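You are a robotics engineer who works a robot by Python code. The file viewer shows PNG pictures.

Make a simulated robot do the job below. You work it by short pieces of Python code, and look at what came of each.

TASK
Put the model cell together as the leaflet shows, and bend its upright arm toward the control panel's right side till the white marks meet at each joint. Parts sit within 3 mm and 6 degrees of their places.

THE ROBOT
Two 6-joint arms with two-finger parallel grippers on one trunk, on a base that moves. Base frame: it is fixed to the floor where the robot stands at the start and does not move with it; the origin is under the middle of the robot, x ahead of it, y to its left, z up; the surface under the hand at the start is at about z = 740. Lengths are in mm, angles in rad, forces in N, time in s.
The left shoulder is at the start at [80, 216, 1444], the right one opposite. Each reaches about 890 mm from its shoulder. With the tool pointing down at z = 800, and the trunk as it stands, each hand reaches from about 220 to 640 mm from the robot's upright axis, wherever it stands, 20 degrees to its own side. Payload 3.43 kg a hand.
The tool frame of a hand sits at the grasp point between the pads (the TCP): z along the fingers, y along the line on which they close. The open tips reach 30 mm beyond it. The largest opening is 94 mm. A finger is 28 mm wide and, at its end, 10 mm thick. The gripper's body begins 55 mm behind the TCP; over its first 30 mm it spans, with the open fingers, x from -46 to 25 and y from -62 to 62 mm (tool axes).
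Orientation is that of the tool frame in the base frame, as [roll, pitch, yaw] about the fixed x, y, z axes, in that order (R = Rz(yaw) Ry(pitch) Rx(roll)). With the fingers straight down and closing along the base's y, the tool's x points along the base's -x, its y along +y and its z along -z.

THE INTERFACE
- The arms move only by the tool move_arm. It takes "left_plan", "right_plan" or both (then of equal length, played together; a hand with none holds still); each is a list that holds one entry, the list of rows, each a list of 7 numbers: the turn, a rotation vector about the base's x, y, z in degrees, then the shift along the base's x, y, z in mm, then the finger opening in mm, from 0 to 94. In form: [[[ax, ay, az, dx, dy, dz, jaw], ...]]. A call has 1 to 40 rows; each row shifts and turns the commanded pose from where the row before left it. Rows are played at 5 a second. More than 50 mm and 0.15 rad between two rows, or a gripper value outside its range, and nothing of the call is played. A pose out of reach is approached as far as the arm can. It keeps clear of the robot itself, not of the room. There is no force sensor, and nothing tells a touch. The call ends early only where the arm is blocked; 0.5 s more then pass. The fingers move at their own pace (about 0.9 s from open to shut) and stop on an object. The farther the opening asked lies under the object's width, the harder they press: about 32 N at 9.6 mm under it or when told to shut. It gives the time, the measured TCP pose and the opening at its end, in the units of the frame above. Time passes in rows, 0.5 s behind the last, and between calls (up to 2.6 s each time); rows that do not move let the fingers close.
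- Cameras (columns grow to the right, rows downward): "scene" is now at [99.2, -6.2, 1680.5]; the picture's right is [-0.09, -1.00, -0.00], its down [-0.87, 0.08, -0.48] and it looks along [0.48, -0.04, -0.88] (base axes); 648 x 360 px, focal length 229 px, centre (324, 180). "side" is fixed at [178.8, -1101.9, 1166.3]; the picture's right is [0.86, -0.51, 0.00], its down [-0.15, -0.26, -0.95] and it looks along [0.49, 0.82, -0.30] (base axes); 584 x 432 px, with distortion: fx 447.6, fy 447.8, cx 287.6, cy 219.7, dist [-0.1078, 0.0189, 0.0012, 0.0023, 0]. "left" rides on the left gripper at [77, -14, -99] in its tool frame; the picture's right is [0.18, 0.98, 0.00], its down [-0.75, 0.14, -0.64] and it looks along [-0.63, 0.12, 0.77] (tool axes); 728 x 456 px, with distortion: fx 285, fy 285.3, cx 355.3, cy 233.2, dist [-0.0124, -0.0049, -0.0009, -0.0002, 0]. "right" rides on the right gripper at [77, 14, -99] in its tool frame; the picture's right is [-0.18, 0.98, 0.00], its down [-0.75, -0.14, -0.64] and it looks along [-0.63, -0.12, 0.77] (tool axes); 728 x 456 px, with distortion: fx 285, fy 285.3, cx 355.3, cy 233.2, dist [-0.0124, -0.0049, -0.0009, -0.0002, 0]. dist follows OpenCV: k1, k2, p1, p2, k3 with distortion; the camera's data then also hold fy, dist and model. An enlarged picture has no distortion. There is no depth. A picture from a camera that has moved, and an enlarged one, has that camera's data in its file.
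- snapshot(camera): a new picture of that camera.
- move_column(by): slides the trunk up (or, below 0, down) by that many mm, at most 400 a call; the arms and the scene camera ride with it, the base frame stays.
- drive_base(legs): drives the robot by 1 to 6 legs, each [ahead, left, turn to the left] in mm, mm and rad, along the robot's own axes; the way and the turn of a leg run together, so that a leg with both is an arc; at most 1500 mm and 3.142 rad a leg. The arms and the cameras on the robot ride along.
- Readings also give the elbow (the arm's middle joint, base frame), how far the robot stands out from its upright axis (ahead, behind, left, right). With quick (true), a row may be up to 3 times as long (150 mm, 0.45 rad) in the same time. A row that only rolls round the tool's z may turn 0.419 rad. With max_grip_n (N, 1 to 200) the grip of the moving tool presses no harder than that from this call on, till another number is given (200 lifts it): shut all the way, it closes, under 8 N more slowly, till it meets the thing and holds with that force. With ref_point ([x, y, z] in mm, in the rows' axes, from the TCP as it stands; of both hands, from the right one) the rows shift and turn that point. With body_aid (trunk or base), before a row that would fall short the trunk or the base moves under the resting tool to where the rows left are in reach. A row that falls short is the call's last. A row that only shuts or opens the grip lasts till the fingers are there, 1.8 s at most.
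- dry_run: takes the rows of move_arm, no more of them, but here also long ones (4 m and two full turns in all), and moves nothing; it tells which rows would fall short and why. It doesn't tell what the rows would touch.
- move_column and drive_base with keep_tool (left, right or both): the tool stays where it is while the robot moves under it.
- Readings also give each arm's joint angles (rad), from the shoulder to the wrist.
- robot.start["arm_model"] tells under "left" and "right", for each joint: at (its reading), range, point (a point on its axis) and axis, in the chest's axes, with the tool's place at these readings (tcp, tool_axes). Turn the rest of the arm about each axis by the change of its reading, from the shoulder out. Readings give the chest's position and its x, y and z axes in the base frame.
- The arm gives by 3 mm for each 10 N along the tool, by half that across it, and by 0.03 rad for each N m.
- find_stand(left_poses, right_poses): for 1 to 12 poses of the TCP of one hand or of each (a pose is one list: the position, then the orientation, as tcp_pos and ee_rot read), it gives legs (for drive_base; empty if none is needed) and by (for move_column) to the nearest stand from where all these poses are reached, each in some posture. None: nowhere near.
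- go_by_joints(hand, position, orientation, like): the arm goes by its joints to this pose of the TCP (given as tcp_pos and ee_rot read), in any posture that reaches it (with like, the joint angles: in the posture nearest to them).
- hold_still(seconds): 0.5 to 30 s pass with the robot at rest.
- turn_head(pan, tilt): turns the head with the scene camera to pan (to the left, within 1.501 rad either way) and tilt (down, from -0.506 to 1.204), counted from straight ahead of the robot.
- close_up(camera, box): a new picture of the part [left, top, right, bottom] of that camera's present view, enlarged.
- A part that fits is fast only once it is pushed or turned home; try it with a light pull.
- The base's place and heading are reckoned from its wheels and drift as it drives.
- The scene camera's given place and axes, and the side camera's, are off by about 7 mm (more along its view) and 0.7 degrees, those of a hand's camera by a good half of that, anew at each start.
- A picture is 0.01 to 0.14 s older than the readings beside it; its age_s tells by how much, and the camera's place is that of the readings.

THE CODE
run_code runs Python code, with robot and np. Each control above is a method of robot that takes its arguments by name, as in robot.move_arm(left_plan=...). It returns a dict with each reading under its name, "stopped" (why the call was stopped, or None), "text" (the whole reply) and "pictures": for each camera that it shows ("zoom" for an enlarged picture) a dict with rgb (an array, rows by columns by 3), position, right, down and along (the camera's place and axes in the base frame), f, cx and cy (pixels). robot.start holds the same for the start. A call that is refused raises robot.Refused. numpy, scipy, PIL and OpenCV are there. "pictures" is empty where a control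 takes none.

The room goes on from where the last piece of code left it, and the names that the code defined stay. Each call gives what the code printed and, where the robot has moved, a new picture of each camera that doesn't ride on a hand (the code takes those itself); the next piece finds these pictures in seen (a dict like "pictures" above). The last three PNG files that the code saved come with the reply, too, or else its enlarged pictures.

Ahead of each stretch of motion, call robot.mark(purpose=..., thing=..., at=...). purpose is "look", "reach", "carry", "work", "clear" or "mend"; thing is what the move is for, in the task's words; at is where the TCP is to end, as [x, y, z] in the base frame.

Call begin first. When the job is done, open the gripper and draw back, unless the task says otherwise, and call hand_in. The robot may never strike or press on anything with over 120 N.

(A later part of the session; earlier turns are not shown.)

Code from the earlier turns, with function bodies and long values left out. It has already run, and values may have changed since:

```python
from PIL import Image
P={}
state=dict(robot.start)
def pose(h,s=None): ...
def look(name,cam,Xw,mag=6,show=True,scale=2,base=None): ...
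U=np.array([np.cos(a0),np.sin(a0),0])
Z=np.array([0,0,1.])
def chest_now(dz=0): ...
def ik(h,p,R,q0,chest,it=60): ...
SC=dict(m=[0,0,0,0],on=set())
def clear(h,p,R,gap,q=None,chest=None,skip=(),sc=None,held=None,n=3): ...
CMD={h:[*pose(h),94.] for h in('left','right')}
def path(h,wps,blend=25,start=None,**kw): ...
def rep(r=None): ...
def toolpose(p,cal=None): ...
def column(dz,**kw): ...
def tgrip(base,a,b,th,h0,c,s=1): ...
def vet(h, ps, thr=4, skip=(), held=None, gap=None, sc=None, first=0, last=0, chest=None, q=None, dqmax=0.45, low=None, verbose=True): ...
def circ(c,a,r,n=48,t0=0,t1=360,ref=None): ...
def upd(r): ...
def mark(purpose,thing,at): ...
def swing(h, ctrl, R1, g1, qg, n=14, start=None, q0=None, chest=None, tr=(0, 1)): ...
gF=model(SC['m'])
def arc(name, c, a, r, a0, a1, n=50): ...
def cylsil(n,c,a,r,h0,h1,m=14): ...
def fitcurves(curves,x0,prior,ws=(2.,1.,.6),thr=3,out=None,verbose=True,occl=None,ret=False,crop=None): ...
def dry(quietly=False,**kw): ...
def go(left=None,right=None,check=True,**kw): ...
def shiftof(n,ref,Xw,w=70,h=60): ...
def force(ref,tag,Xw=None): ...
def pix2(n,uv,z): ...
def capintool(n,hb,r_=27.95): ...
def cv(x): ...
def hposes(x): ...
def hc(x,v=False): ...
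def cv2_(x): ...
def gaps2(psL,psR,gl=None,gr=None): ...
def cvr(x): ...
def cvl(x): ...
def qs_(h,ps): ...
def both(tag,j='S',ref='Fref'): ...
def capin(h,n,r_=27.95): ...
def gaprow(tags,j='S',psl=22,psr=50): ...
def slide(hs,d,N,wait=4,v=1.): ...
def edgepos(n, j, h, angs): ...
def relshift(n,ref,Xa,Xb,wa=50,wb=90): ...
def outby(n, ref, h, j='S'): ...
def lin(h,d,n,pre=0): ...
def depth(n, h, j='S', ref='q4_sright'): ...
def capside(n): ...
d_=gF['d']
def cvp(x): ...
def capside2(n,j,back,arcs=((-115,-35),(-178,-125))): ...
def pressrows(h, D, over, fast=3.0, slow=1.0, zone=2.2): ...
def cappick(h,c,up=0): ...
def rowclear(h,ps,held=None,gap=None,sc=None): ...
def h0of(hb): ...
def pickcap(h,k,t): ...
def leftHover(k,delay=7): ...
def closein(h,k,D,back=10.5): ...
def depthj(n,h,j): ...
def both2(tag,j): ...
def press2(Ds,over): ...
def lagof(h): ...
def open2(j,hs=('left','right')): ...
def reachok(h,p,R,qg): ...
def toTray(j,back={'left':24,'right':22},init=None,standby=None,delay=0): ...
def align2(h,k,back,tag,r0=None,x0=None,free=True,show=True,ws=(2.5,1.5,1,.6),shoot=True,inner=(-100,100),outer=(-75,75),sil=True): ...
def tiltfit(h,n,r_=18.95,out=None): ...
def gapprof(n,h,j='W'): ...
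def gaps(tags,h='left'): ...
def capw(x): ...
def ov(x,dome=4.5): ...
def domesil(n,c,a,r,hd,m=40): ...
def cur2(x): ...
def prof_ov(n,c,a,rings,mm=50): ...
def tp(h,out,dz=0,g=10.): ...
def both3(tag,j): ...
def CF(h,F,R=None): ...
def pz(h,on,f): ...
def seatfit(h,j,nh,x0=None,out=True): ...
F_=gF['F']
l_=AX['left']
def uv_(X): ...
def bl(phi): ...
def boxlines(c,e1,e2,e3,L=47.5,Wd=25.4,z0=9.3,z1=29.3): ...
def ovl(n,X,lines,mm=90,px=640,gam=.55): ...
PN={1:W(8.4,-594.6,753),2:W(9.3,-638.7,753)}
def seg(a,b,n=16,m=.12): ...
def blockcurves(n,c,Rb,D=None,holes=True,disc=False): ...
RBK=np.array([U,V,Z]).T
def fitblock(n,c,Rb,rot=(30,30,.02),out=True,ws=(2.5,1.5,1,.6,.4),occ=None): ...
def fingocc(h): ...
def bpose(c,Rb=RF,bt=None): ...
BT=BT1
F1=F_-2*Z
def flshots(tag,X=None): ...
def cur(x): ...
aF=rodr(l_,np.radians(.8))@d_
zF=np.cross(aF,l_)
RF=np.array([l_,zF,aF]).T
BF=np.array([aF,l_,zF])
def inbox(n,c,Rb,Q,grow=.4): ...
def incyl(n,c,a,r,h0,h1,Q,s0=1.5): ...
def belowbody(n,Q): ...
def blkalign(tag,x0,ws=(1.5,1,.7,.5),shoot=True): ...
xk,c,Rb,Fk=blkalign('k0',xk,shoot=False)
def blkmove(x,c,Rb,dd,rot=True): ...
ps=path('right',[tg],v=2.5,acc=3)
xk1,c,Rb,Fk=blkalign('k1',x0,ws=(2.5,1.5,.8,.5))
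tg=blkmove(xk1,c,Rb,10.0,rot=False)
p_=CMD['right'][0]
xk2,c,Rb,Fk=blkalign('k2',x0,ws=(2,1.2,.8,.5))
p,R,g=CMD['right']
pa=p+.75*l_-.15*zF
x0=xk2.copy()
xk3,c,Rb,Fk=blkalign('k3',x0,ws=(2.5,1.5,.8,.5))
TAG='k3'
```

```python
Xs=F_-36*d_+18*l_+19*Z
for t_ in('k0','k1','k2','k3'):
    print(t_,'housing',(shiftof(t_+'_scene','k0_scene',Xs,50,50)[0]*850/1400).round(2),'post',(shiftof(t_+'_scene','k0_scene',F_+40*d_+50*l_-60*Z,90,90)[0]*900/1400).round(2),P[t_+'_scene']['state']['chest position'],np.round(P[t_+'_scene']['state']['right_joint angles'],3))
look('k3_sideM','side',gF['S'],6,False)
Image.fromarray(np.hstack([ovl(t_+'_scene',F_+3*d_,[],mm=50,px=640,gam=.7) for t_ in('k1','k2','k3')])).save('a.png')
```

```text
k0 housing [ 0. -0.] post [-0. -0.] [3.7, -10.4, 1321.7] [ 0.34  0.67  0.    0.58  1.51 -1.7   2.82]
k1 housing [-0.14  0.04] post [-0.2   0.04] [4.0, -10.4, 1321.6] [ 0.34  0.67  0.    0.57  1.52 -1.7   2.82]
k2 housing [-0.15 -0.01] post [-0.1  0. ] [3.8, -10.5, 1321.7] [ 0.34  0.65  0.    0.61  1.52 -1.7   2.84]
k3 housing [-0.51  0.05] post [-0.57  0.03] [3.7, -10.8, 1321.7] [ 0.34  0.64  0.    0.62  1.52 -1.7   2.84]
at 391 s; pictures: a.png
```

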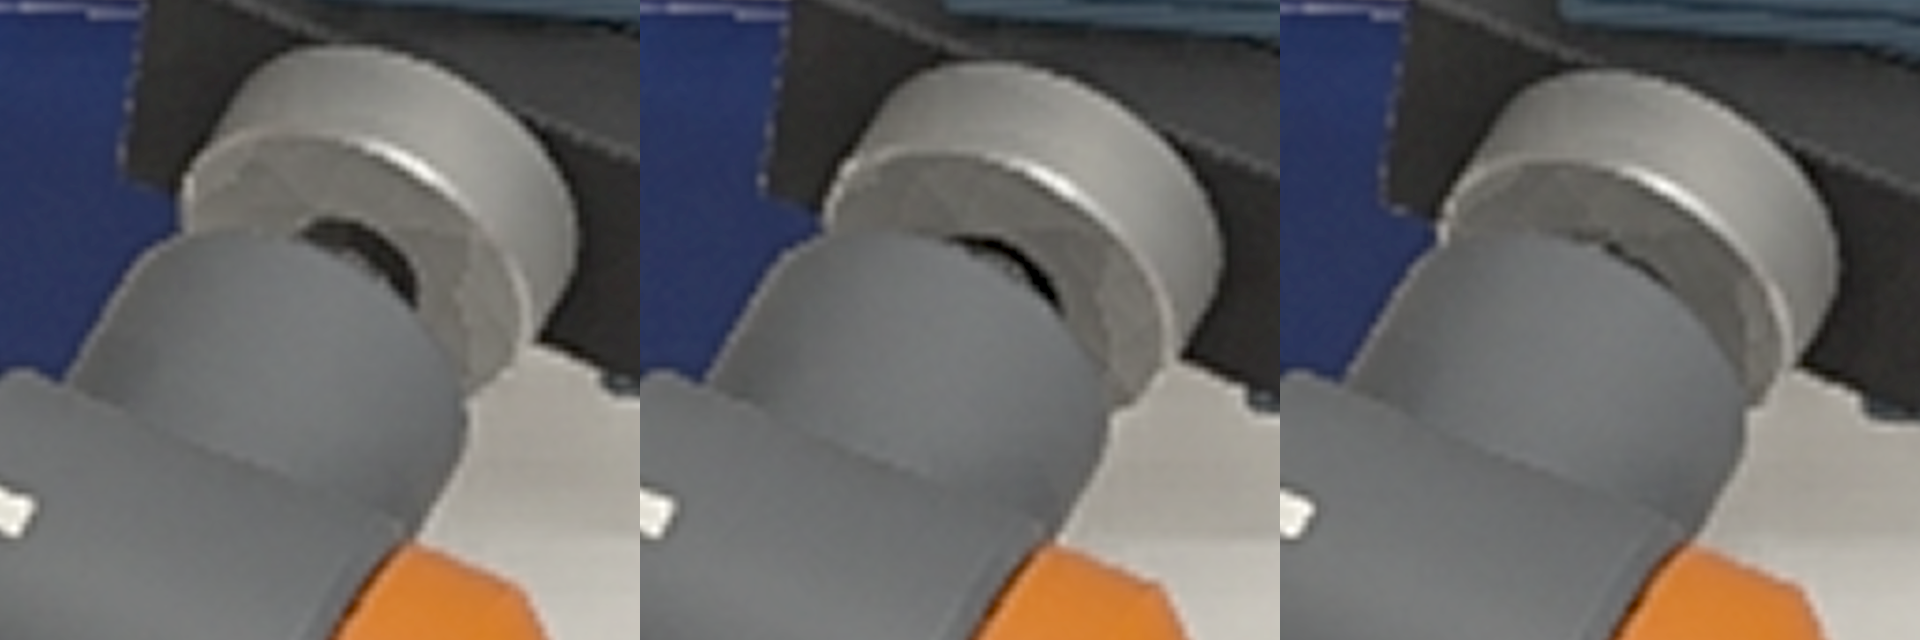

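```python
go(right=[(pa-x*aF,R,g) for x in(3.7,4.4,4.4,4.4)])
x0=xk3.copy(); x0[:3]=[6.5,0,0]
xk4,c,Rb,Fk=blkalign('k4',x0,ws=(2.5,1.5,.8,.5)); TAG='k4'
def trk(t_,ref='k0'): return (shiftof(t_+'_scene',ref+'_scene',Xs,50,50)[0]*850/1400).round(2),(shiftof(t_+'_scene',ref+'_scene',F_+40*d_+50*l_-60*Z,90,90)[0]*900/1400).round(2)
print(trk('k4'))
```

```text
left [ 647.6  122.1 1052.6] err [0.53 2.02 0.67] [-0.17  0.14 -0.02] gap 80.1 q [ 0.13  0.52  1.57  1.03 -1.62  0.73]
right [ 634.9 -184.8  917.4] err [-1.57 -0.25  0.68] [0.3  0.08 0.16] gap 29.2 q [ 0.34  0.63  0.63  1.52 -1.7   2.85]
chest [3.7, -10.6, 1321.7] t 391.6 stopped None
fit [ 5.59  0.09 -0.47  1.98 -0.87 -5.39 -0.53  0.    0.58 -0.01  0.72 -0.05 15.12 15.1  36.18 16.52  5.4 ] n [20, 14, 3, 2, 0, 13, 24, 24, 28, 0, 8, 19, 8, 8, 0, 24, 0, 12, 12, 26, 15, 16] med res 0.032
disc from flange: d,l,z [ 5.59  0.09 -0.47] turn about d,l,z [ 0.04 -0.03  0.28]
(array([-0.24, -0.  ], dtype=float32), array([-0.3, -0. ], dtype=float32))
at 392 s; pictures: scene, side, f_k4_r2.png
```

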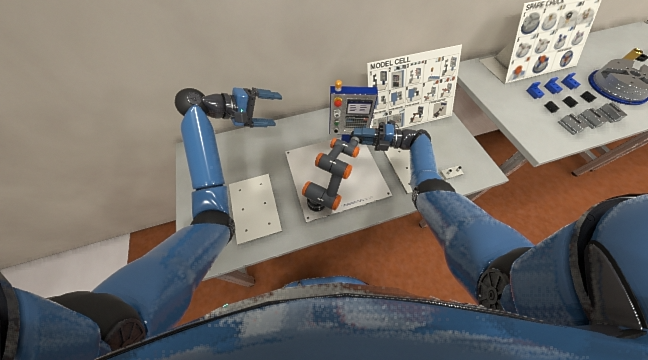

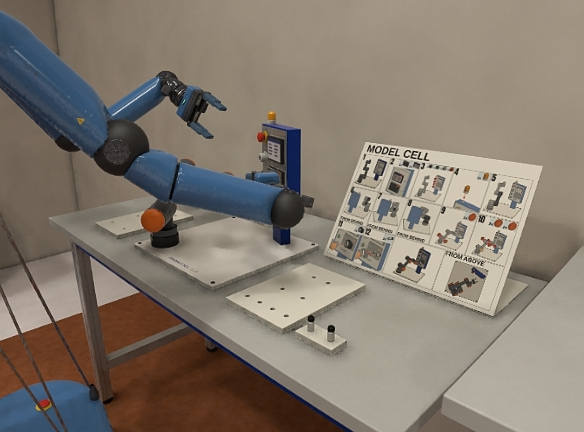

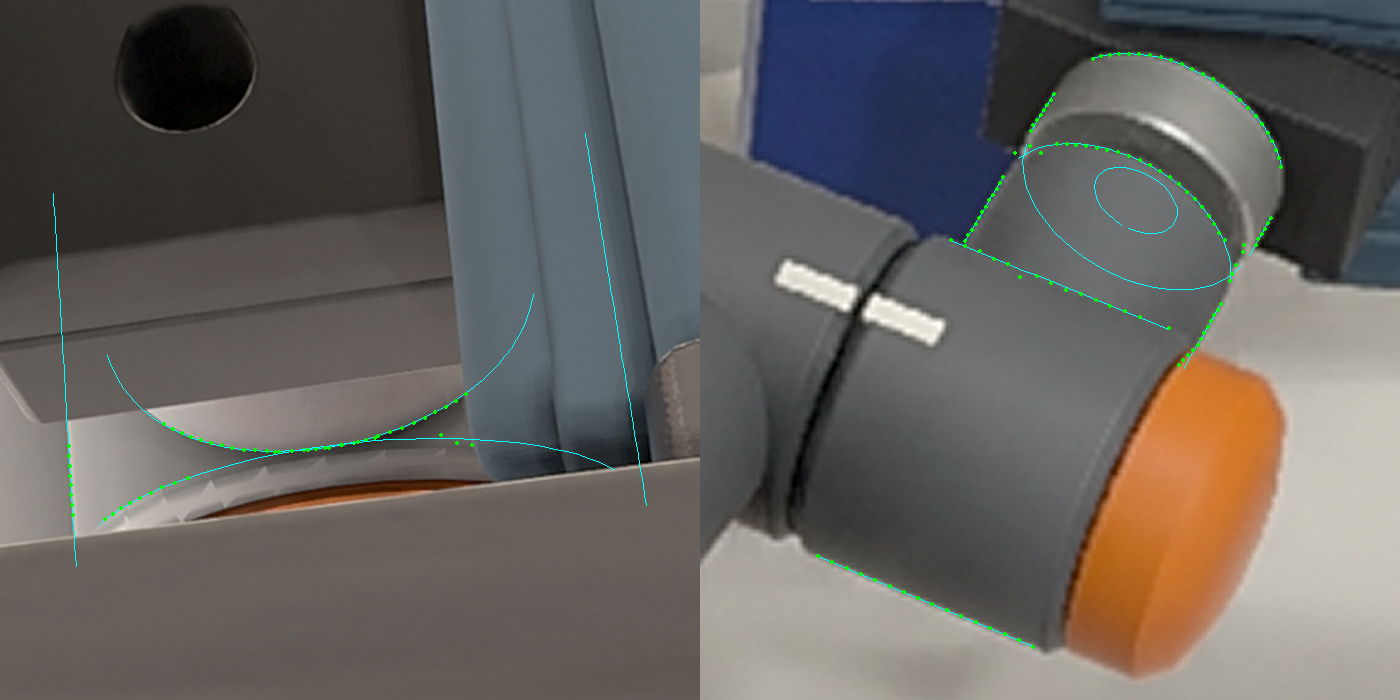

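```python
pb=pa-9.4*aF
rows_=[(pa-x*aF,R,g) for x in(6,7.5,8.6,9.4)]+[(pb+CF('right',-f*aF),R,g) for f in(4,8,11,11,11)]
go(right=rows_)
x0=xk4.copy(); x0[:3]=[.7,0,-.3]
xk5,c,Rb,Fk=blkalign('k5',x0,ws=(1.5,1.,.7,.5)); TAG='k5'; print(trk('k5'))
```

```text
left [ 648.   121.9 1052.4] err [0.93 1.82 0.47] [-0.07  0.19 -0.1 ] gap 80.1 q [ 0.13  0.52  1.57  1.03 -1.62  0.73]
right [ 630.7 -180.3  917. ] err [-0.21  0.18  0.19] [0.32 0.19 0.16] gap 29.2 q [ 0.33  0.6   0.69  1.53 -1.69  2.88]
chest [4.1, -10.9, 1321.7] t 393.5 stopped None
code320:10: RuntimeWarning: invalid value encountered in sqrt
  ph=np.radians(np.linspace(a0,a1,m)); return Wc+rs*(np.outer(np.cos(ph),l_)+np.outer(np.sin(ph),zF))+np.outer(np.sqrt(19.95**2-(rs*np.sin(ph))**2),aF)
fit [-0.35 -0.15 -0.15  3.2   0.48 -4.49 -0.72  0.1   0.52  0.25  1.06 -0.16 15.11 15.11 36.82 17.33  5.4 ] n [21, 14, 2, 2, 0, 13, 24, 24, 16, 0, 8, 27, 3, 2, 0, 24, 0, 12, 12, 27, 15, 16] med res 0.038
disc from flange: d,l,z [-0.35 -0.15 -0.15] turn about d,l,z [-0.06  0.3   0.63]
(array([-0.51,  0.23], dtype=float32), array([-0.6,  0.2], dtype=float32))
at 394 s; pictures: scene, side, f_k5_r2.png
```

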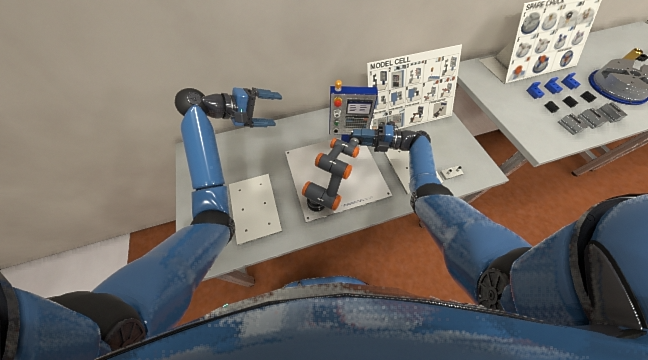

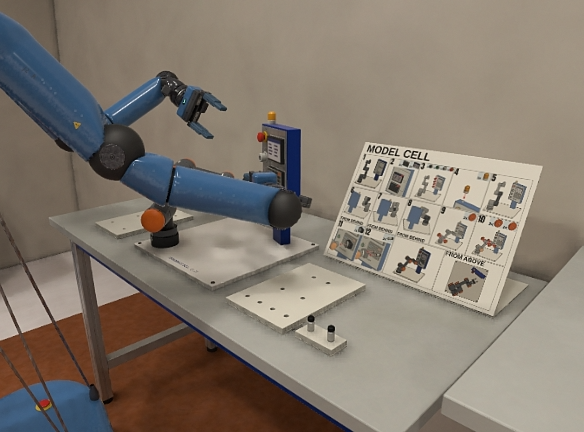

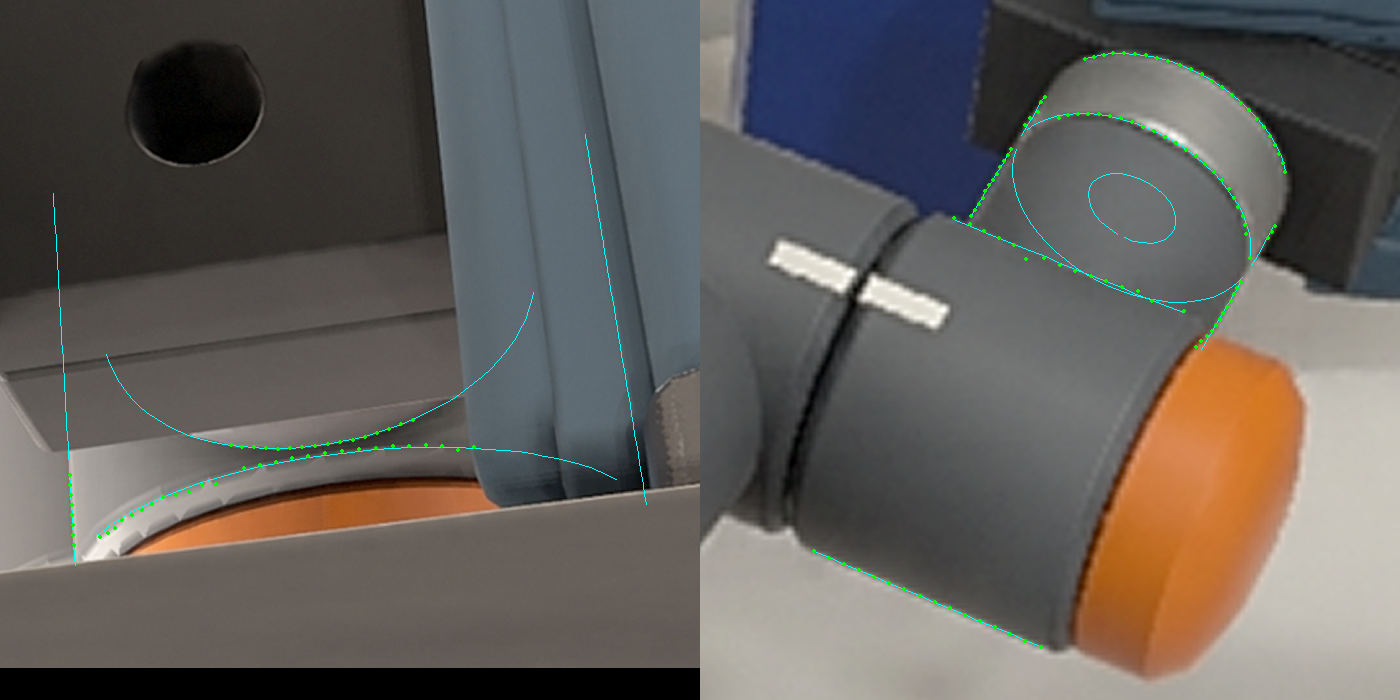

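```python
go(right=[(pb+CF('right',-f*aF),R,g) for f in(7,3,0,0)]+[(pb,R,35.)])
mark('clear','black block',pb)
upd(robot.hold_still(seconds=.5)); rep()
x0=xk5.copy(); x0[:3]=[.3,0,-.2]
xk6,c,Rb,Fk=blkalign('k6',x0,ws=(2,1.2,.7,.5)); TAG='k6'; print(trk('k6'))
Image.fromarray(np.hstack([ovl(t_+'_scene',F_+15*d_,[],mm=75,px=490,gam=.6) for t_ in('k5','k6')]+[ovl(t_+'_right',F_+22*d_,[],mm=75,px=490,gam=.6) for t_ in('k5','k6')])).save('a.png')
```

```text
left [ 647.8  122.2 1052.5] err [0.73 2.12 0.57] [-0.12  0.16 -0.09] gap 80.1 q [ 0.13  0.52  1.57  1.03 -1.62  0.73]
right [ 630.9 -179.8  917.2] err [-1.31  2.13  0.41] [ 0.18 -0.25 -0.18] gap 35.5 q [ 0.33  0.59  0.7   1.53 -1.69  2.88]
chest [3.9, -10.6, 1321.7] t 395.1 stopped None
left [ 647.7  122.2 1052.5] err [0.63 2.12 0.57] [-0.12  0.16 -0.09] gap 80.1 q [ 0.13  0.52  1.57  1.03 -1.62  0.73]
right [ 630.9 -179.9  917.4] err [-1.31  2.03  0.61] [ 0.18 -0.25 -0.3 ] gap 35.5 q [ 0.33  0.59  0.7   1.53 -1.69  2.88]
chest [3.8, -10.4, 1321.7] t 395.6 stopped None
fit [-0.42 -0.12 -0.05  3.36 -1.03 -6.73 -1.4   0.12  0.39  1.15  1.43 -0.32 15.13 15.13 37.   17.43  5.4 ] n [21, 14, 10, 6, 21, 14, 24, 24, 22, 0, 8, 33, 3, 2, 0, 24, 0, 12, 12, 29, 16, 16] med res 0.041
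disc from flange: d,l,z [-0.42 -0.12 -0.05] turn about d,l,z [-0.02  0.76  0.58]
(array([-0.08,  0.16], dtype=float32), array([-0.15,  0.11], dtype=float32))
at 396 s; pictures: scene, side, f_k6_r2.png, a.png
```

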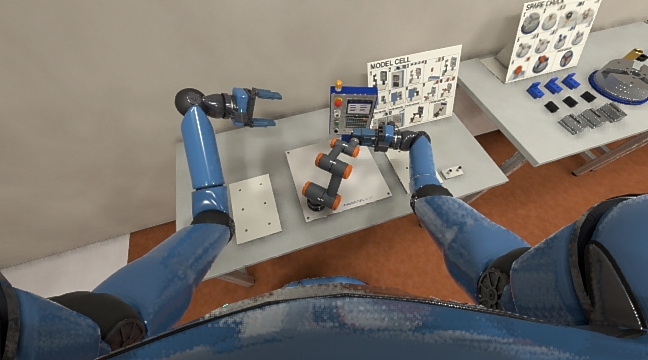

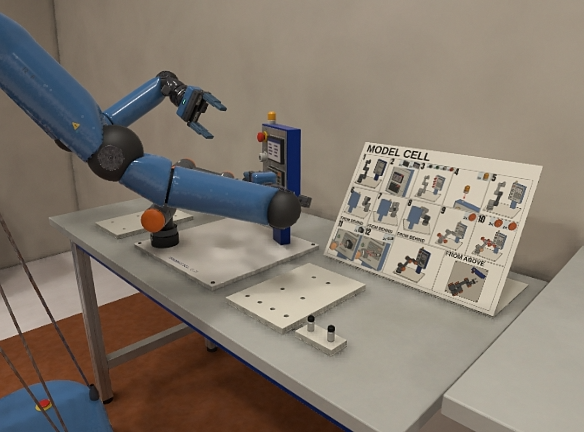

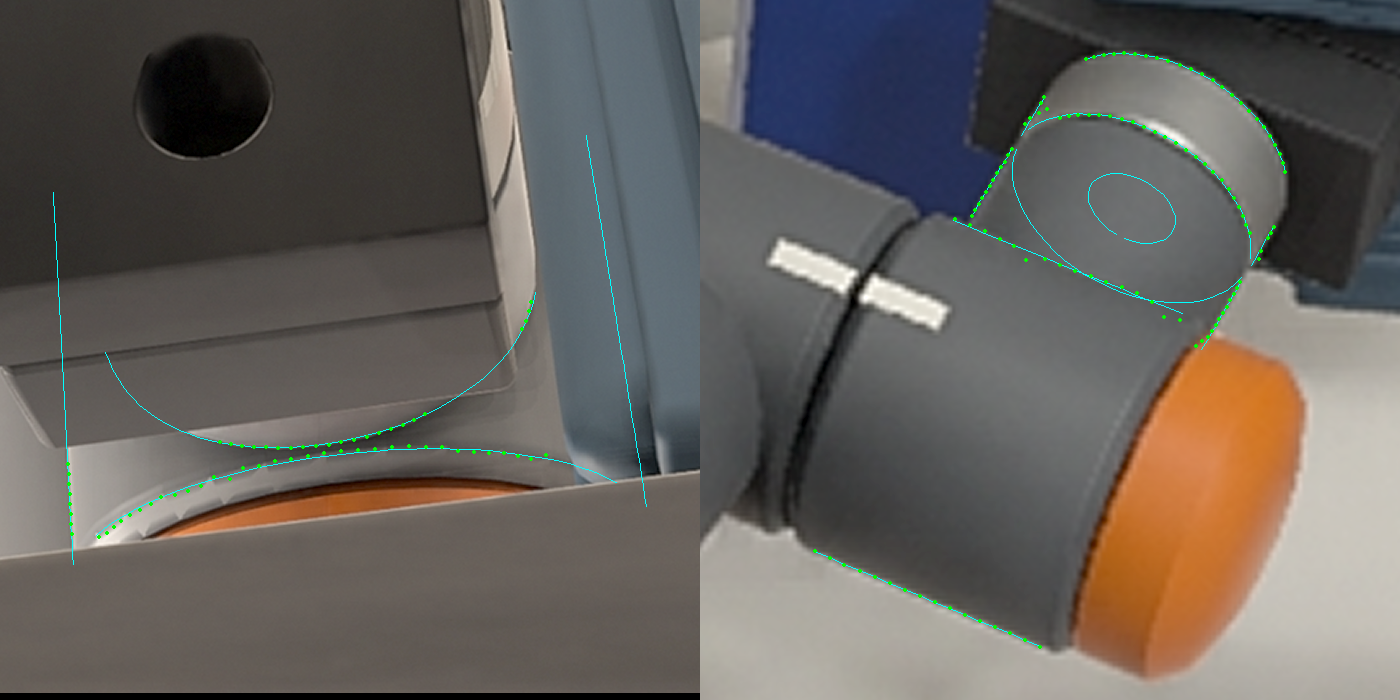

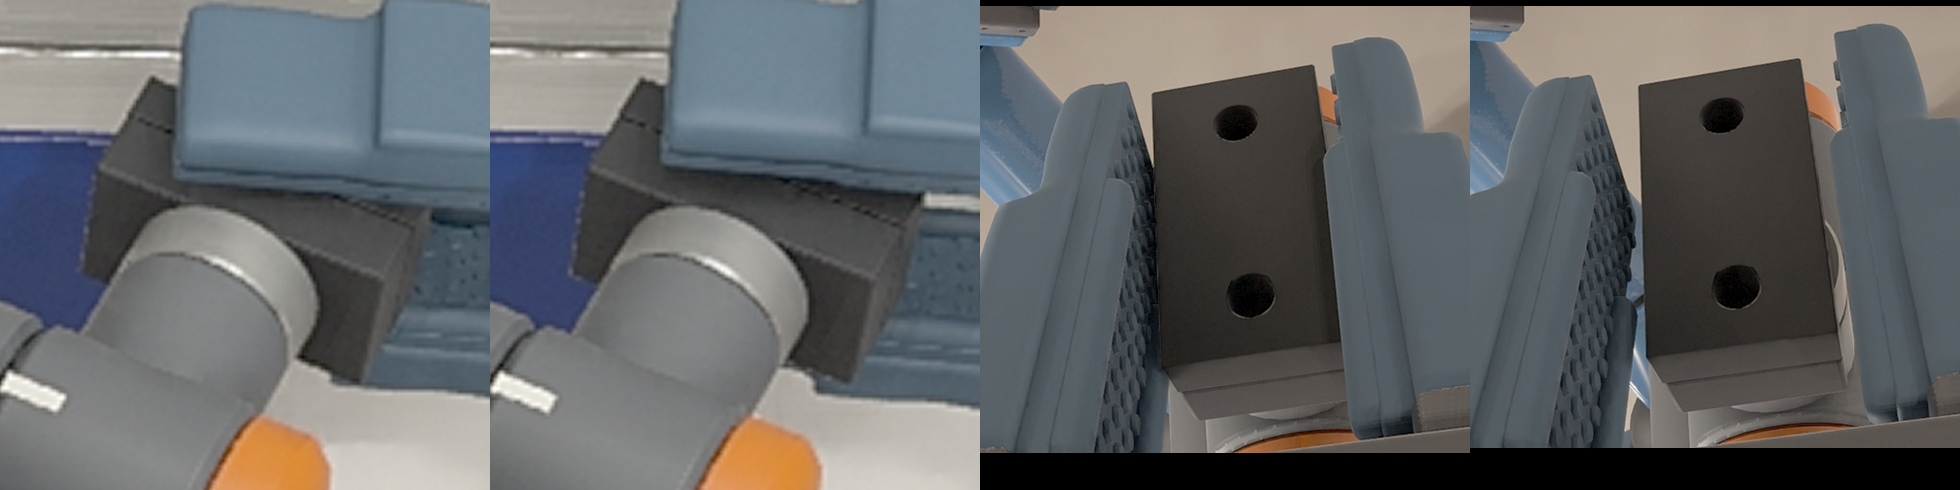

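```python
CB,RBon=c.copy(),Rb.copy(); print(BF@(CB-F_),BF@(Fk-F_))
HO={'L':F1+(30)*aF+15*l_,'R':F1+30*aF-15*l_}
def bl(phi): p=np.radians(phi); return -np.cos(p)*l_+np.sin(p)*zF
ch1=chest_now()
for cz in(1260,1275,1290,1305):
    ch=(np.array([ch1[0][0],ch1[0][1],cz]),ch1[1]); print(cz,[ik('right',*tgrip(PN[i],Z,-U,68,4,-6,-1),[1,.4,1,1.2,-1.2,1.5],ch)[0].round(2) for i in(1,2)])
    for phi in(0,-8,-16):
        o=[]
        for k in'LR':
            for dd in(13,-2):
                pp=tgrip(HO[k]+dd*aF,aF,bl(phi),68,4,-6,-1); q,e=ik('right',*pp,[.3,.8,.5,1.55,-1.7,2.8],ch); o.append((round(e,1),q[[2,4,5]].round(2).tolist()))
        pp=tgrip(HO['L']+13*aF,aF,bl(phi),68,4,-6,-1); print('   ',phi,o,clear('right',*pp,11,q,ch,('pin1','pin2','block'),SC,n=2))
```

```text
[ 2.89  1.04 -3.44] [ 3.31  1.16 -3.39]
1260 [array([ 0.99,  0.31,  1.16,  1.2 , -1.2 ,  1.61]), array([ 1.02,  0.46,  0.93,  1.23, -1.2 ,  1.52])]
    0 [(np.float64(0.0), [0.72, -1.71, 2.99]), (np.float64(9.6), [0.85, -1.7, 3.0]), (np.float64(3.3), [0.78, -1.76, 3.0]), (np.float64(14.0), [0.9, -1.76, 3.0])] [(9.1, 'fing', 'keypad'), (18.6, 'fing', 'panel')]
    -8 [(np.float64(0.0), [0.47, -1.74, 2.79]), (np.float64(0.0), [0.68, -1.73, 2.89]), (np.float64(0.0), [0.58, -1.79, 2.85]), (np.float64(0.0), [0.74, -1.78, 2.92])] [(8.6, 'fing', 'keypad'), (16.4, 'body', 'panel')]
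    -16 [(np.float64(9.4), [0.5, -1.79, 2.74]), (np.float64(0.0), [0.3, -1.8, 2.62]), (np.float64(5.2), [0.03, -1.88, 2.47]), (np.float64(0.0), [0.49, -1.83, 2.73])] [(6.6, 'body', 'panel'), (7.9, 'fing', 'keypad')]
1275 [array([ 0.99,  0.32,  1.09,  1.22, -1.18,  1.56]), array([ 1.02,  0.48,  0.84,  1.25, -1.18,  1.45])]
    0 [(np.float64(0.0), [0.61, -1.71, 2.91]), (np.float64(0.0), [0.77, -1.7, 2.99]), (np.float64(0.0), [0.69, -1.76, 2.95]), (np.float64(2.0), [0.82, -1.75, 3.0])] [(9.1, 'fing', 'keypad'), (18.6, 'fing', 'panel')]
    -8 [(np.float64(7.5), [0.3, -1.75, 2.68]), (np.float64(0.0), [0.55, -1.73, 2.8]), (np.float64(0.0), [0.4, -1.8, 2.73]), (np.float64(0.0), [0.64, -1.78, 2.85])] [(8.6, 'fing', 'keypad'), (16.4, 'body', 'panel')]
    -16 [(np.float64(16.3), [0.5, -1.79, 2.73]), (np.float64(7.5), [0.03, -1.83, 2.46]), (np.float64(11.8), [0.5, -1.84, 2.73]), (np.float64(7.0), [0.31, -1.85, 2.61])] [(6.6, 'body', 'panel'), (7.9, 'fing', 'keypad')]
1290 [array([ 0.99,  0.34,  1.02,  1.24, -1.16,  1.5 ]), array([ 1.02,  0.51,  0.74,  1.28, -1.16,  1.38])]
    0 [(np.float64(0.0), [0.46, -1.7, 2.81]), (np.float64(0.0), [0.67, -1.7, 2.92]), (np.float64(0.0), [0.57, -1.75, 2.87]), (np.float64(0.0), [0.74, -1.75, 2.94])] [(9.1, 'fing', 'keypad'), (18.6, 'fing', 'panel')]
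    -8 [(np.float64(9.4), [0.5, -1.75, 2.77]), (np.float64(0.0), [0.3, -1.75, 2.65]), (np.float64(5.6), [0.03, -1.8, 2.5]), (np.float64(0.0), [0.48, -1.79, 2.74])] [(8.6, 'fing', 'keypad'), (16.4, 'body', 'panel')]
    -16 [(np.float64(23.2), [0.5, -1.8, 2.71]), (np.float64(13.8), [0.5, -1.79, 2.7]), (np.float64(18.8), [0.5, -1.85, 2.71]), (np.float64(10.2), [0.03, -1.88, 2.44])] [(6.6, 'body', 'panel'), (7.9, 'fing', 'keypad')]
1305 [array([ 0.99,  0.36,  0.94,  1.27, -1.14,  1.44]), array([ 1.02,  0.55,  0.61,  1.32, -1.13,  1.29])]
    0 [(np.float64(3.2), [0.03, -1.69, 2.55]), (np.float64(0.0), [0.54, -1.7, 2.83]), (np.float64(0.0), [0.37, -1.75, 2.74]), (np.float64(0.0), [0.63, -1.75, 2.87])] [(9.1, 'fing', 'keypad'), (18.6, 'fing', 'panel')]
    -8 [(np.float64(16.2), [0.5, -1.75, 2.75]), (np.float64(7.6), [0.03, -1.76, 2.49]), (np.float64(12.0), [0.5, -1.8, 2.75]), (np.float64(3.8), [0.26, -1.8, 2.6])] [(8.6, 'fing', 'keypad'), (16.4, 'body', 'panel')]
    -16 [(np.float64(30.1), [0.5, -1.8, 2.7]), (np.float64(20.9), [0.5, -1.8, 2.68]), (np.float64(25.9), [0.5, -1.85, 2.7]), (np.float64(16.6), [0.5, -1.85, 2.68])] [(6.6, 'body', 'panel'), (7.9, 'fing', 'keypad')]
at 396 s; pictures: none, as the robot has not moved
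```

```python
CBc=pb+CMD['right'][1]@BT[0]     # disc centre in the frame of my commands
print('block, command frame',BF@(CBc-F_))
pP,RP=tgrip(PN[1],Z,-U,68,4,-6,-1); chL=(chest_now()[0]-25*Z,chest_now()[1]); qg,e=ik('right',pP,RP,[1,.4,1,1.2,-1.2,1.5],chL); print(clear('right',pP,RP,26,qg,chL,('pin1',),SC,n=4))
H1=pP+(33+25)*Z-8*U; p0,R0,g0=CMD['right']; ex=-.98*l_+.17*d_
s0=(p0+50*ex,R0,44.)
w=swing('right',[s0[0]+70*ex-20*d_*0,H1+np.array([-10,120,70]),H1],RP,28,qg,start=s0,tr=(.05,.95))
ps=path('right',[(p0+12*ex,R0,44.),s0]+w,v=42,acc=9,blend=20); vet('right',ps,thr=6,first=4,low=1.); rowclear('right',ps); print(qs_('right',ps).round(2)[::2]); print(dry(right=ps))
```

```text
block, command frame [ 4.79  1.31 -3.97]
[(4.7, 'fing', 'ptray'), (15.3, 'fing', 'btray'), (15.3, 'fing', 'pin2'), (16.7, 'fing', 'table')]
right 19 rows; ik err 0.0 margin 0.14 min|j6| 1.21 max dq 0.13 q end [ 1.01  0.3   1.16  1.2  -1.21  1.6 ] [(3.4, 0, ('fing', 'block')), (14.1, 0, ('fing', 'mpeg')), (17.0, 0, ('fing', 'mfl')), (35.0, 0, ('fing', 'mwr'))]
right 3f:block 4f:block 16f:block 36f:block 53f:block 71f:block 90f:block 102b:btray 103b:btray 103b:btray 103b:btray 99b:pin1 91b:pin1 89b:pin1 71f:pin1 55f:pin1 47f:pin1 40f:pin1 37f:pin1
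[[ 0.35  0.61  0.67  1.52 -1.71  2.86]
 [ 0.44  0.58  0.72  1.5  -1.78  2.86]
 [ 0.53  0.46  0.98  1.47 -1.73  2.8 ]
 [ 0.62  0.36  1.17  1.42 -1.66  2.68]
 [ 0.71  0.29  1.29  1.36 -1.61  2.52]
 [ 0.8   0.24  1.36  1.31 -1.54  2.33]
 [ 0.89  0.22  1.38  1.25 -1.46  2.11]
 [ 0.95  0.23  1.34  1.2  -1.34  1.87]
 [ 0.99  0.25  1.26  1.19 -1.24  1.69]
 [ 1.01  0.3   1.16  1.2  -1.21  1.6 ]]
every row is in reach
True
at 396 s; pictures: scene, side
```

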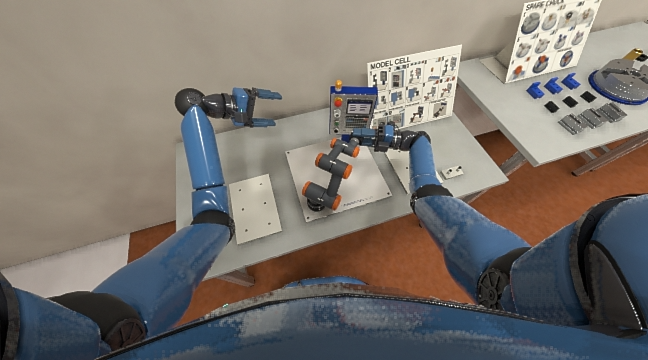

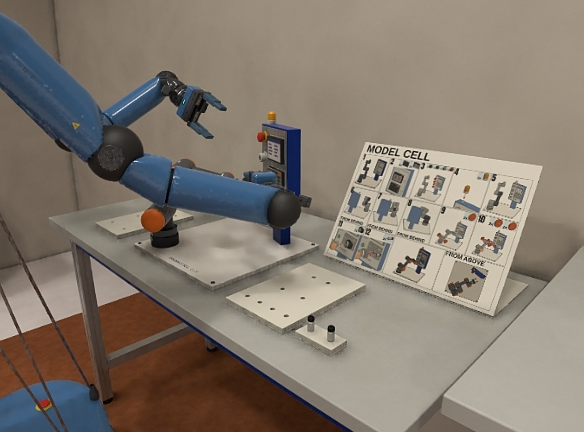

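```python
Xp=(PN[1]+PN[2])/2+12*Z; look('p0_side','side',Xp,6,False); look('p0_scene','scene',Xp,6,False)
ps=[(p,R,44. if i<9 else 28.) for i,(p,R,g) in enumerate(ps)]
mark('reach','pin',pP); go(right=ps); column(-25)
look('p1_right','right',PN[1]+13*Z,5,False); look('p1_side','side',F_+15*d_,6,False); look('p1_scene','scene',F_+15*d_,6,False)
def pinlines(c,a): return [circ(c+h*a,a,r,24) for h,r in((0,5.85),(18,5.85),(26.5,4))]
lp=pinlines(PN[1],Z)+pinlines(PN[2],Z)
Image.fromarray(np.vstack([np.hstack([ovl('p1_right',PN[1]+13*Z,lp,mm=50),ovl('p0_side',Xp,lp,mm=70),ovl('p0_scene',Xp,lp,mm=75)]),np.hstack([ovl('p1_side',F_+10*d_,[],mm=90),ovl('p1_scene',F_+10*d_,[],mm=90),np.zeros((640,640,3),np.uint8)])])).save('a.png')
```

```text
left [ 647.6  122.2 1052.6] err [0.53 2.12 0.67] [-0.12  0.16 -0.09] gap 80.1 q [ 0.13  0.52  1.57  1.03 -1.62  0.73]
right [ 524.6 -554.3  837.8] err [-2.56  1.05 -1.14] [-0.15  0.01 -0.06] gap 28.3 q [ 1.01  0.3   1.17  1.2  -1.21  1.6 ]
chest [3.7, -10.4, 1321.7] t 399.9 stopped None
left [ 647.   120.  1027.6] err [-0.07 -0.08 -0.63] [-0.12  0.16 -0.09] gap 80.1 q [ 0.13  0.52  1.57  1.03 -1.61  0.73]
right [ 525.  -553.5  813.3] err [-2.16  1.85 -1.94] [-0.11  0.02  0.04] gap 28.3 q [ 1.01  0.3   1.16  1.2  -1.21  1.59]
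chest [3.3, -10.0, 1298.0] t 400.9 stopped None
at 401 s; pictures: scene, side, a.png
```

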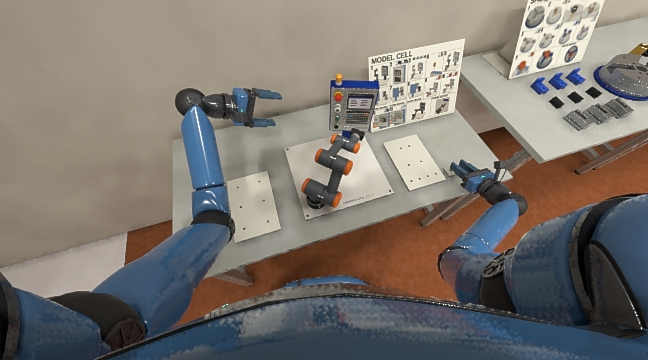

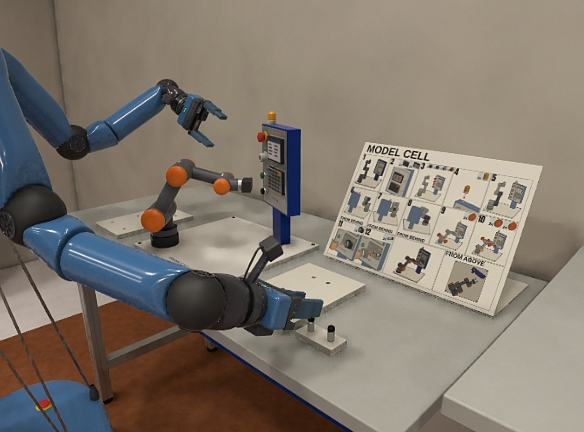

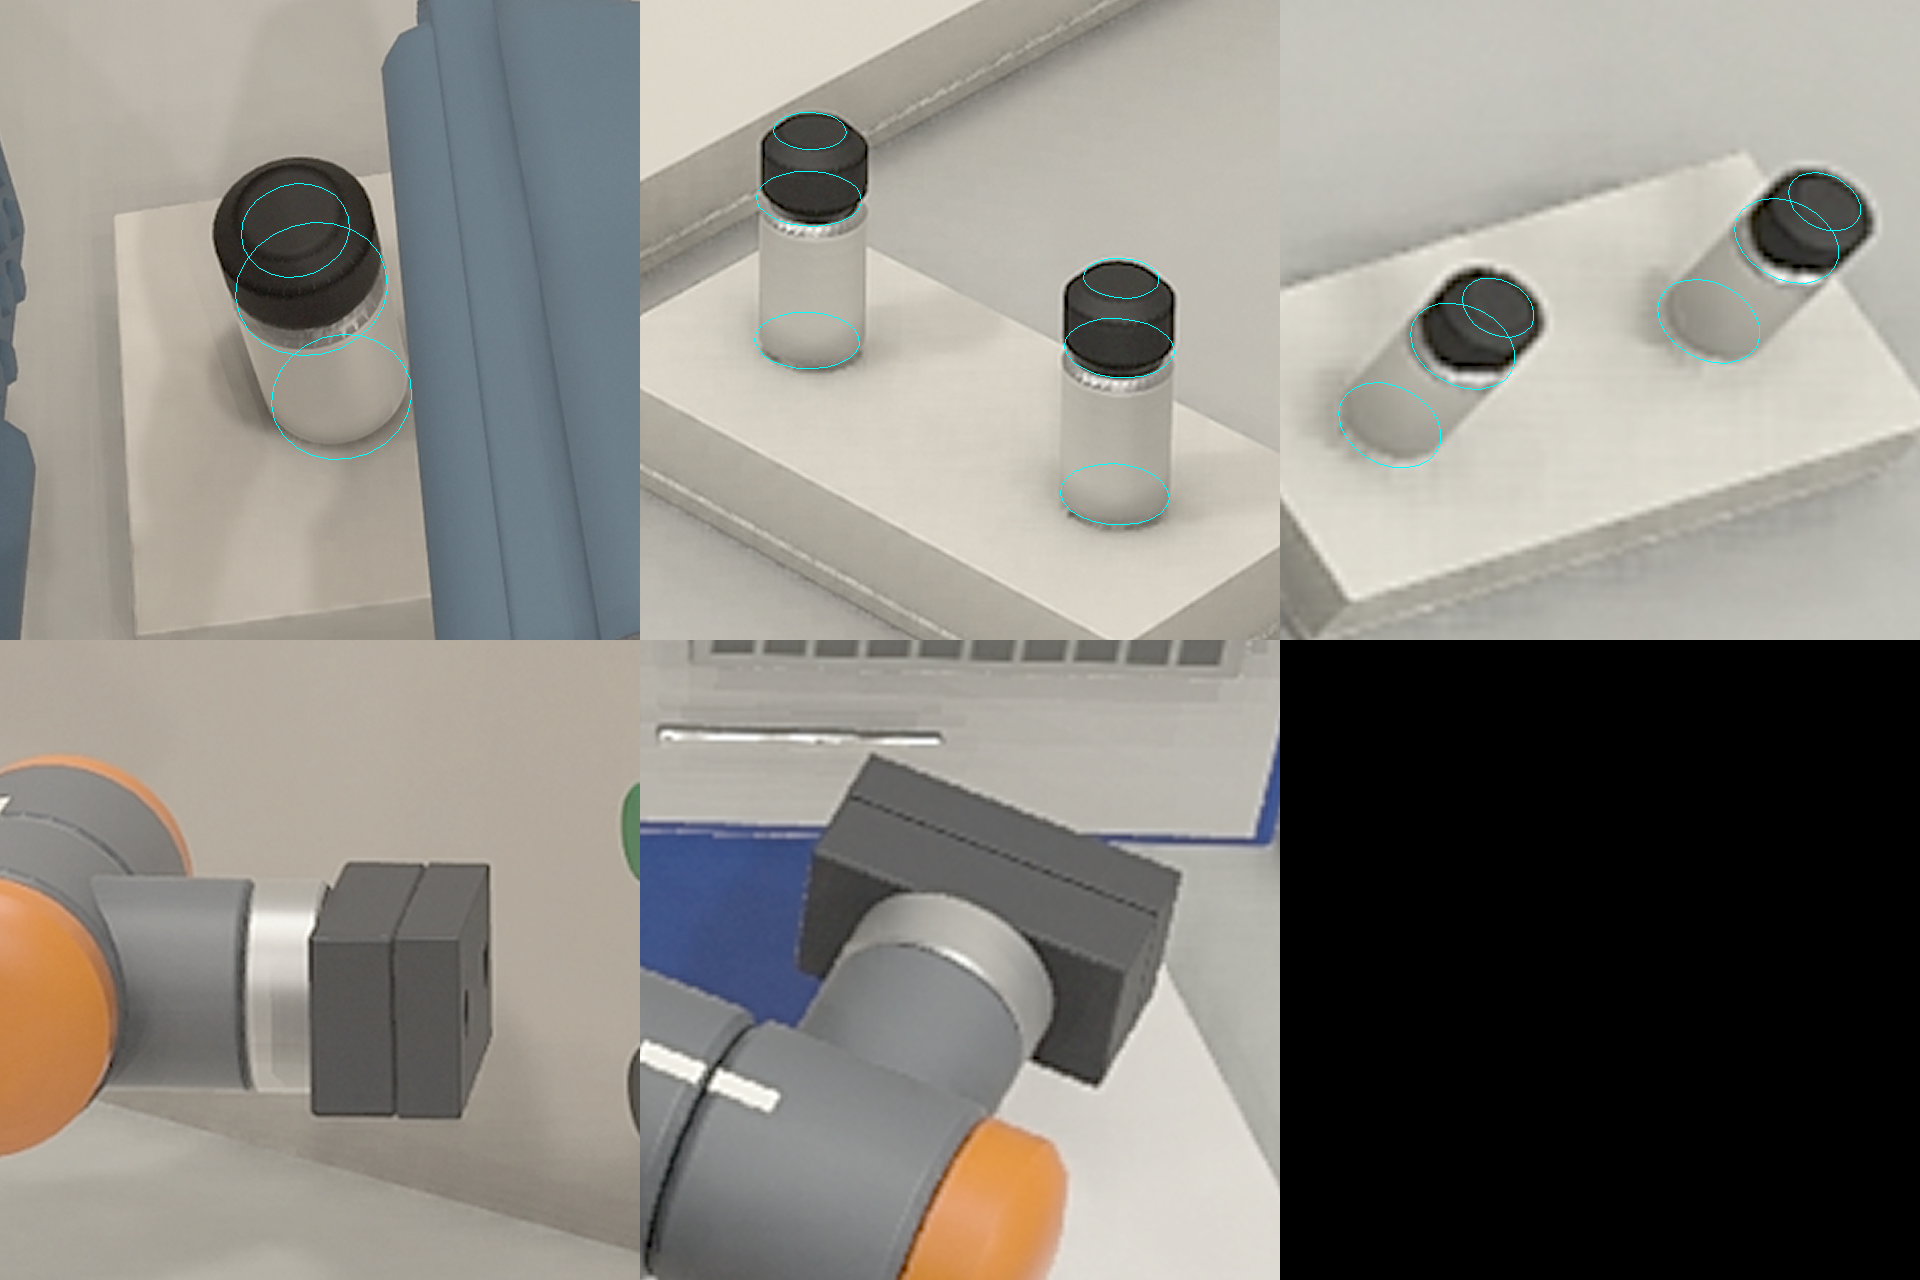

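```python
PD=dict(r=6.,h0=.5,h2=19.,h3=24.,rt=3.8,ht=26.3)
def pincurves(n,c,a,D=None,top=False,base=True):
    D=D or PD; r=D['r']
    o=[(n,Q,c+10*a,'any',1) for Q in cylsil(n,c,a,r,2,15.5,14)]+[(n,Q,c+21*a,'any',1) for Q in cylsil(n,c,a,r,19.8,23.3,6)]
    o+=[(n,arc(n,c+D['h2']*a,a,r,-70,70,20),c+24*a,'any',1)]
    if base: o+=[(n,arc(n,c+D['h0']*a,a,r,-60,60,20),c+10*a,'any',.7)]
    if top: o+=[(n,arc(n,c+D['ht']*a,a,D['rt'],150,210,10),c+20*a,'any',1),(n,arc(n,c+D['h3']*a,a,r,96,112,4),c+20*a,'any',1),(n,arc(n,c+D['h3']*a,a,r,-112,-96,4),c+20*a,'any',1)]
    else: o+=[(n,arc(n,c+D['h3']*a,a,r,100,260,26),c+20*a,'any',1)]
    return o
def cur(x):
    D=dict(r=x[7],h0=.5,h2=x[8],h3=x[9],rt=3.8,ht=x[10])
    return pincurves('p1_right',PN[1]+RBK@x[:3],Z,D)+pincurves('p0_side',PN[1]+RBK@np.r_[x[3],-x[3],x[4]],Z,D,True)+pincurves('p0_side',PN[2]+RBK@np.r_[x[5],-x[5],x[6]],Z,D,True)
xp=fitcurves(cur,[1,.3,0,.3,0,0,0,6,19,24,26.3],lambda x:[x[2]*.03],ws=(1.2,.8,.5,.4),thr=1.5,out=['p1_right','p0_side'])
```

```text
fit [ 1.36  0.29  0.18  0.37 -1.05 -0.06 -1.39  5.96 19.4  24.97 27.69] n [13, 14, 6, 6, 20, 20, 26, 14, 14, 6, 6, 16, 20, 10, 4, 4, 14, 14, 6, 6, 15, 20, 10, 4, 4] med res 0.045
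at 401 s; pictures: f_p1_right.png
```

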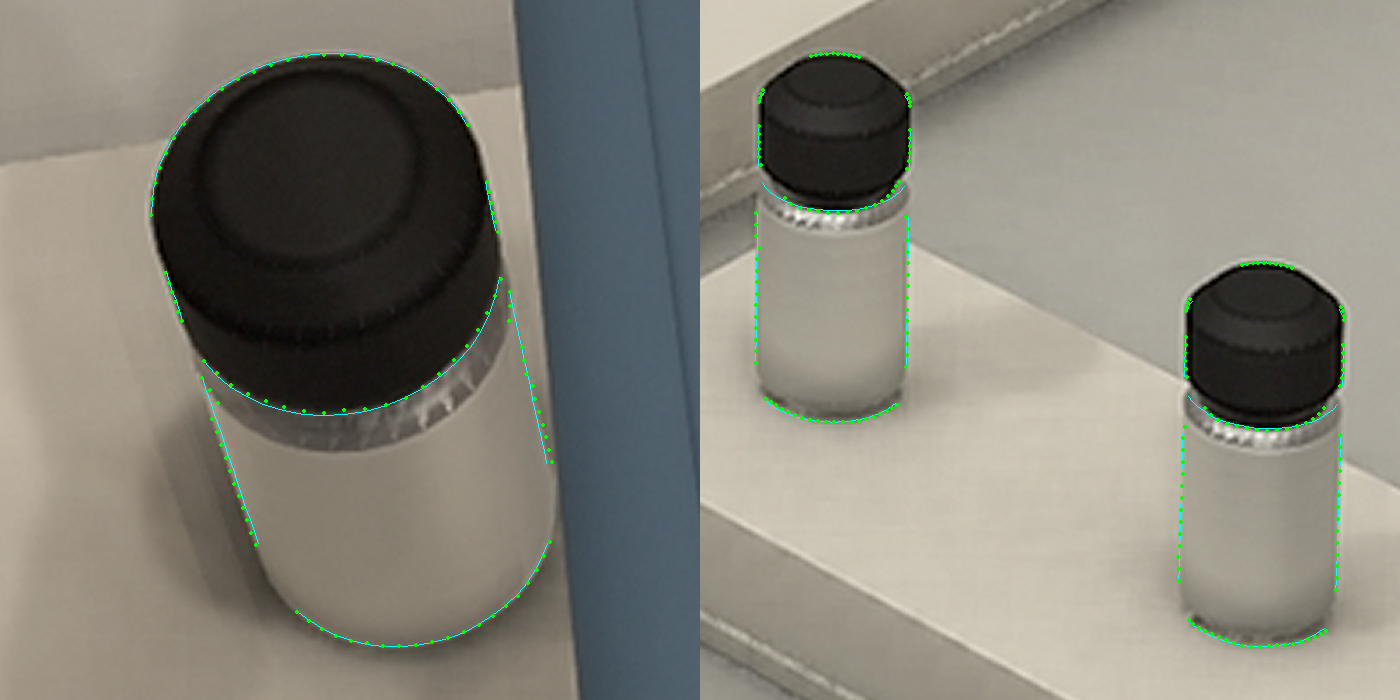

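```python
PD.update(r=5.98,h2=19.4,h3=24.97,ht=27.7)
PN1=PN[1]+RBK@xp[:3]; pP,RP=tgrip(PN1,Z,-U,68,4.2,-6,-1); t,R=toolpose(P['p1_right']); pc=CMD['right'][0]+(pP-t)
ps=path('right',[(pc,RP,28)],v=14,acc=6); go(right=ps+[ps[-1],(pc,RP,0.)])
look('p2_right','right',PN1+13*Z,6,False); look('p2_side','side',PN1+13*Z,6,False); look('p2_scene','scene',PN1+13*Z,6,False)
t,R=pose('right'); g=state['right_finger_gap']; fing=[[t+R@np.array(q) for q in((-14,s*g/2,2),(-14,s*g/2,30),(14,s*g/2,30),(14,s*g/2,2))] for s in(1,-1)]
lp=[circ(PN1+h*Z,Z,r,24) for h,r in((0,6),(19.4,6),(25,6))]
Image.fromarray(np.hstack([ovl(n,PN1+13*Z,lp+fing,mm=60) for n in('p2_right','p2_side','p2_scene')])).save('a.png')
```

```text
left [ 648.2  122.3 1027.1] err [ 1.13  2.22 -1.13] [-0.12  0.16 -0.09] gap 80.1 q [ 0.13  0.52  1.57  1.03 -1.61  0.73]
right [ 537.6 -554.   778.2] err [-1.11  0.84 -3.49] [-0.   -0.13  0.09] gap 10.8 q [ 0.99  0.36  0.96  1.26 -1.15  1.46]
chest [3.6, -10.0, 1298.0] t 402.7 stopped None
at 403 s; pictures: scene, side, a.png
```

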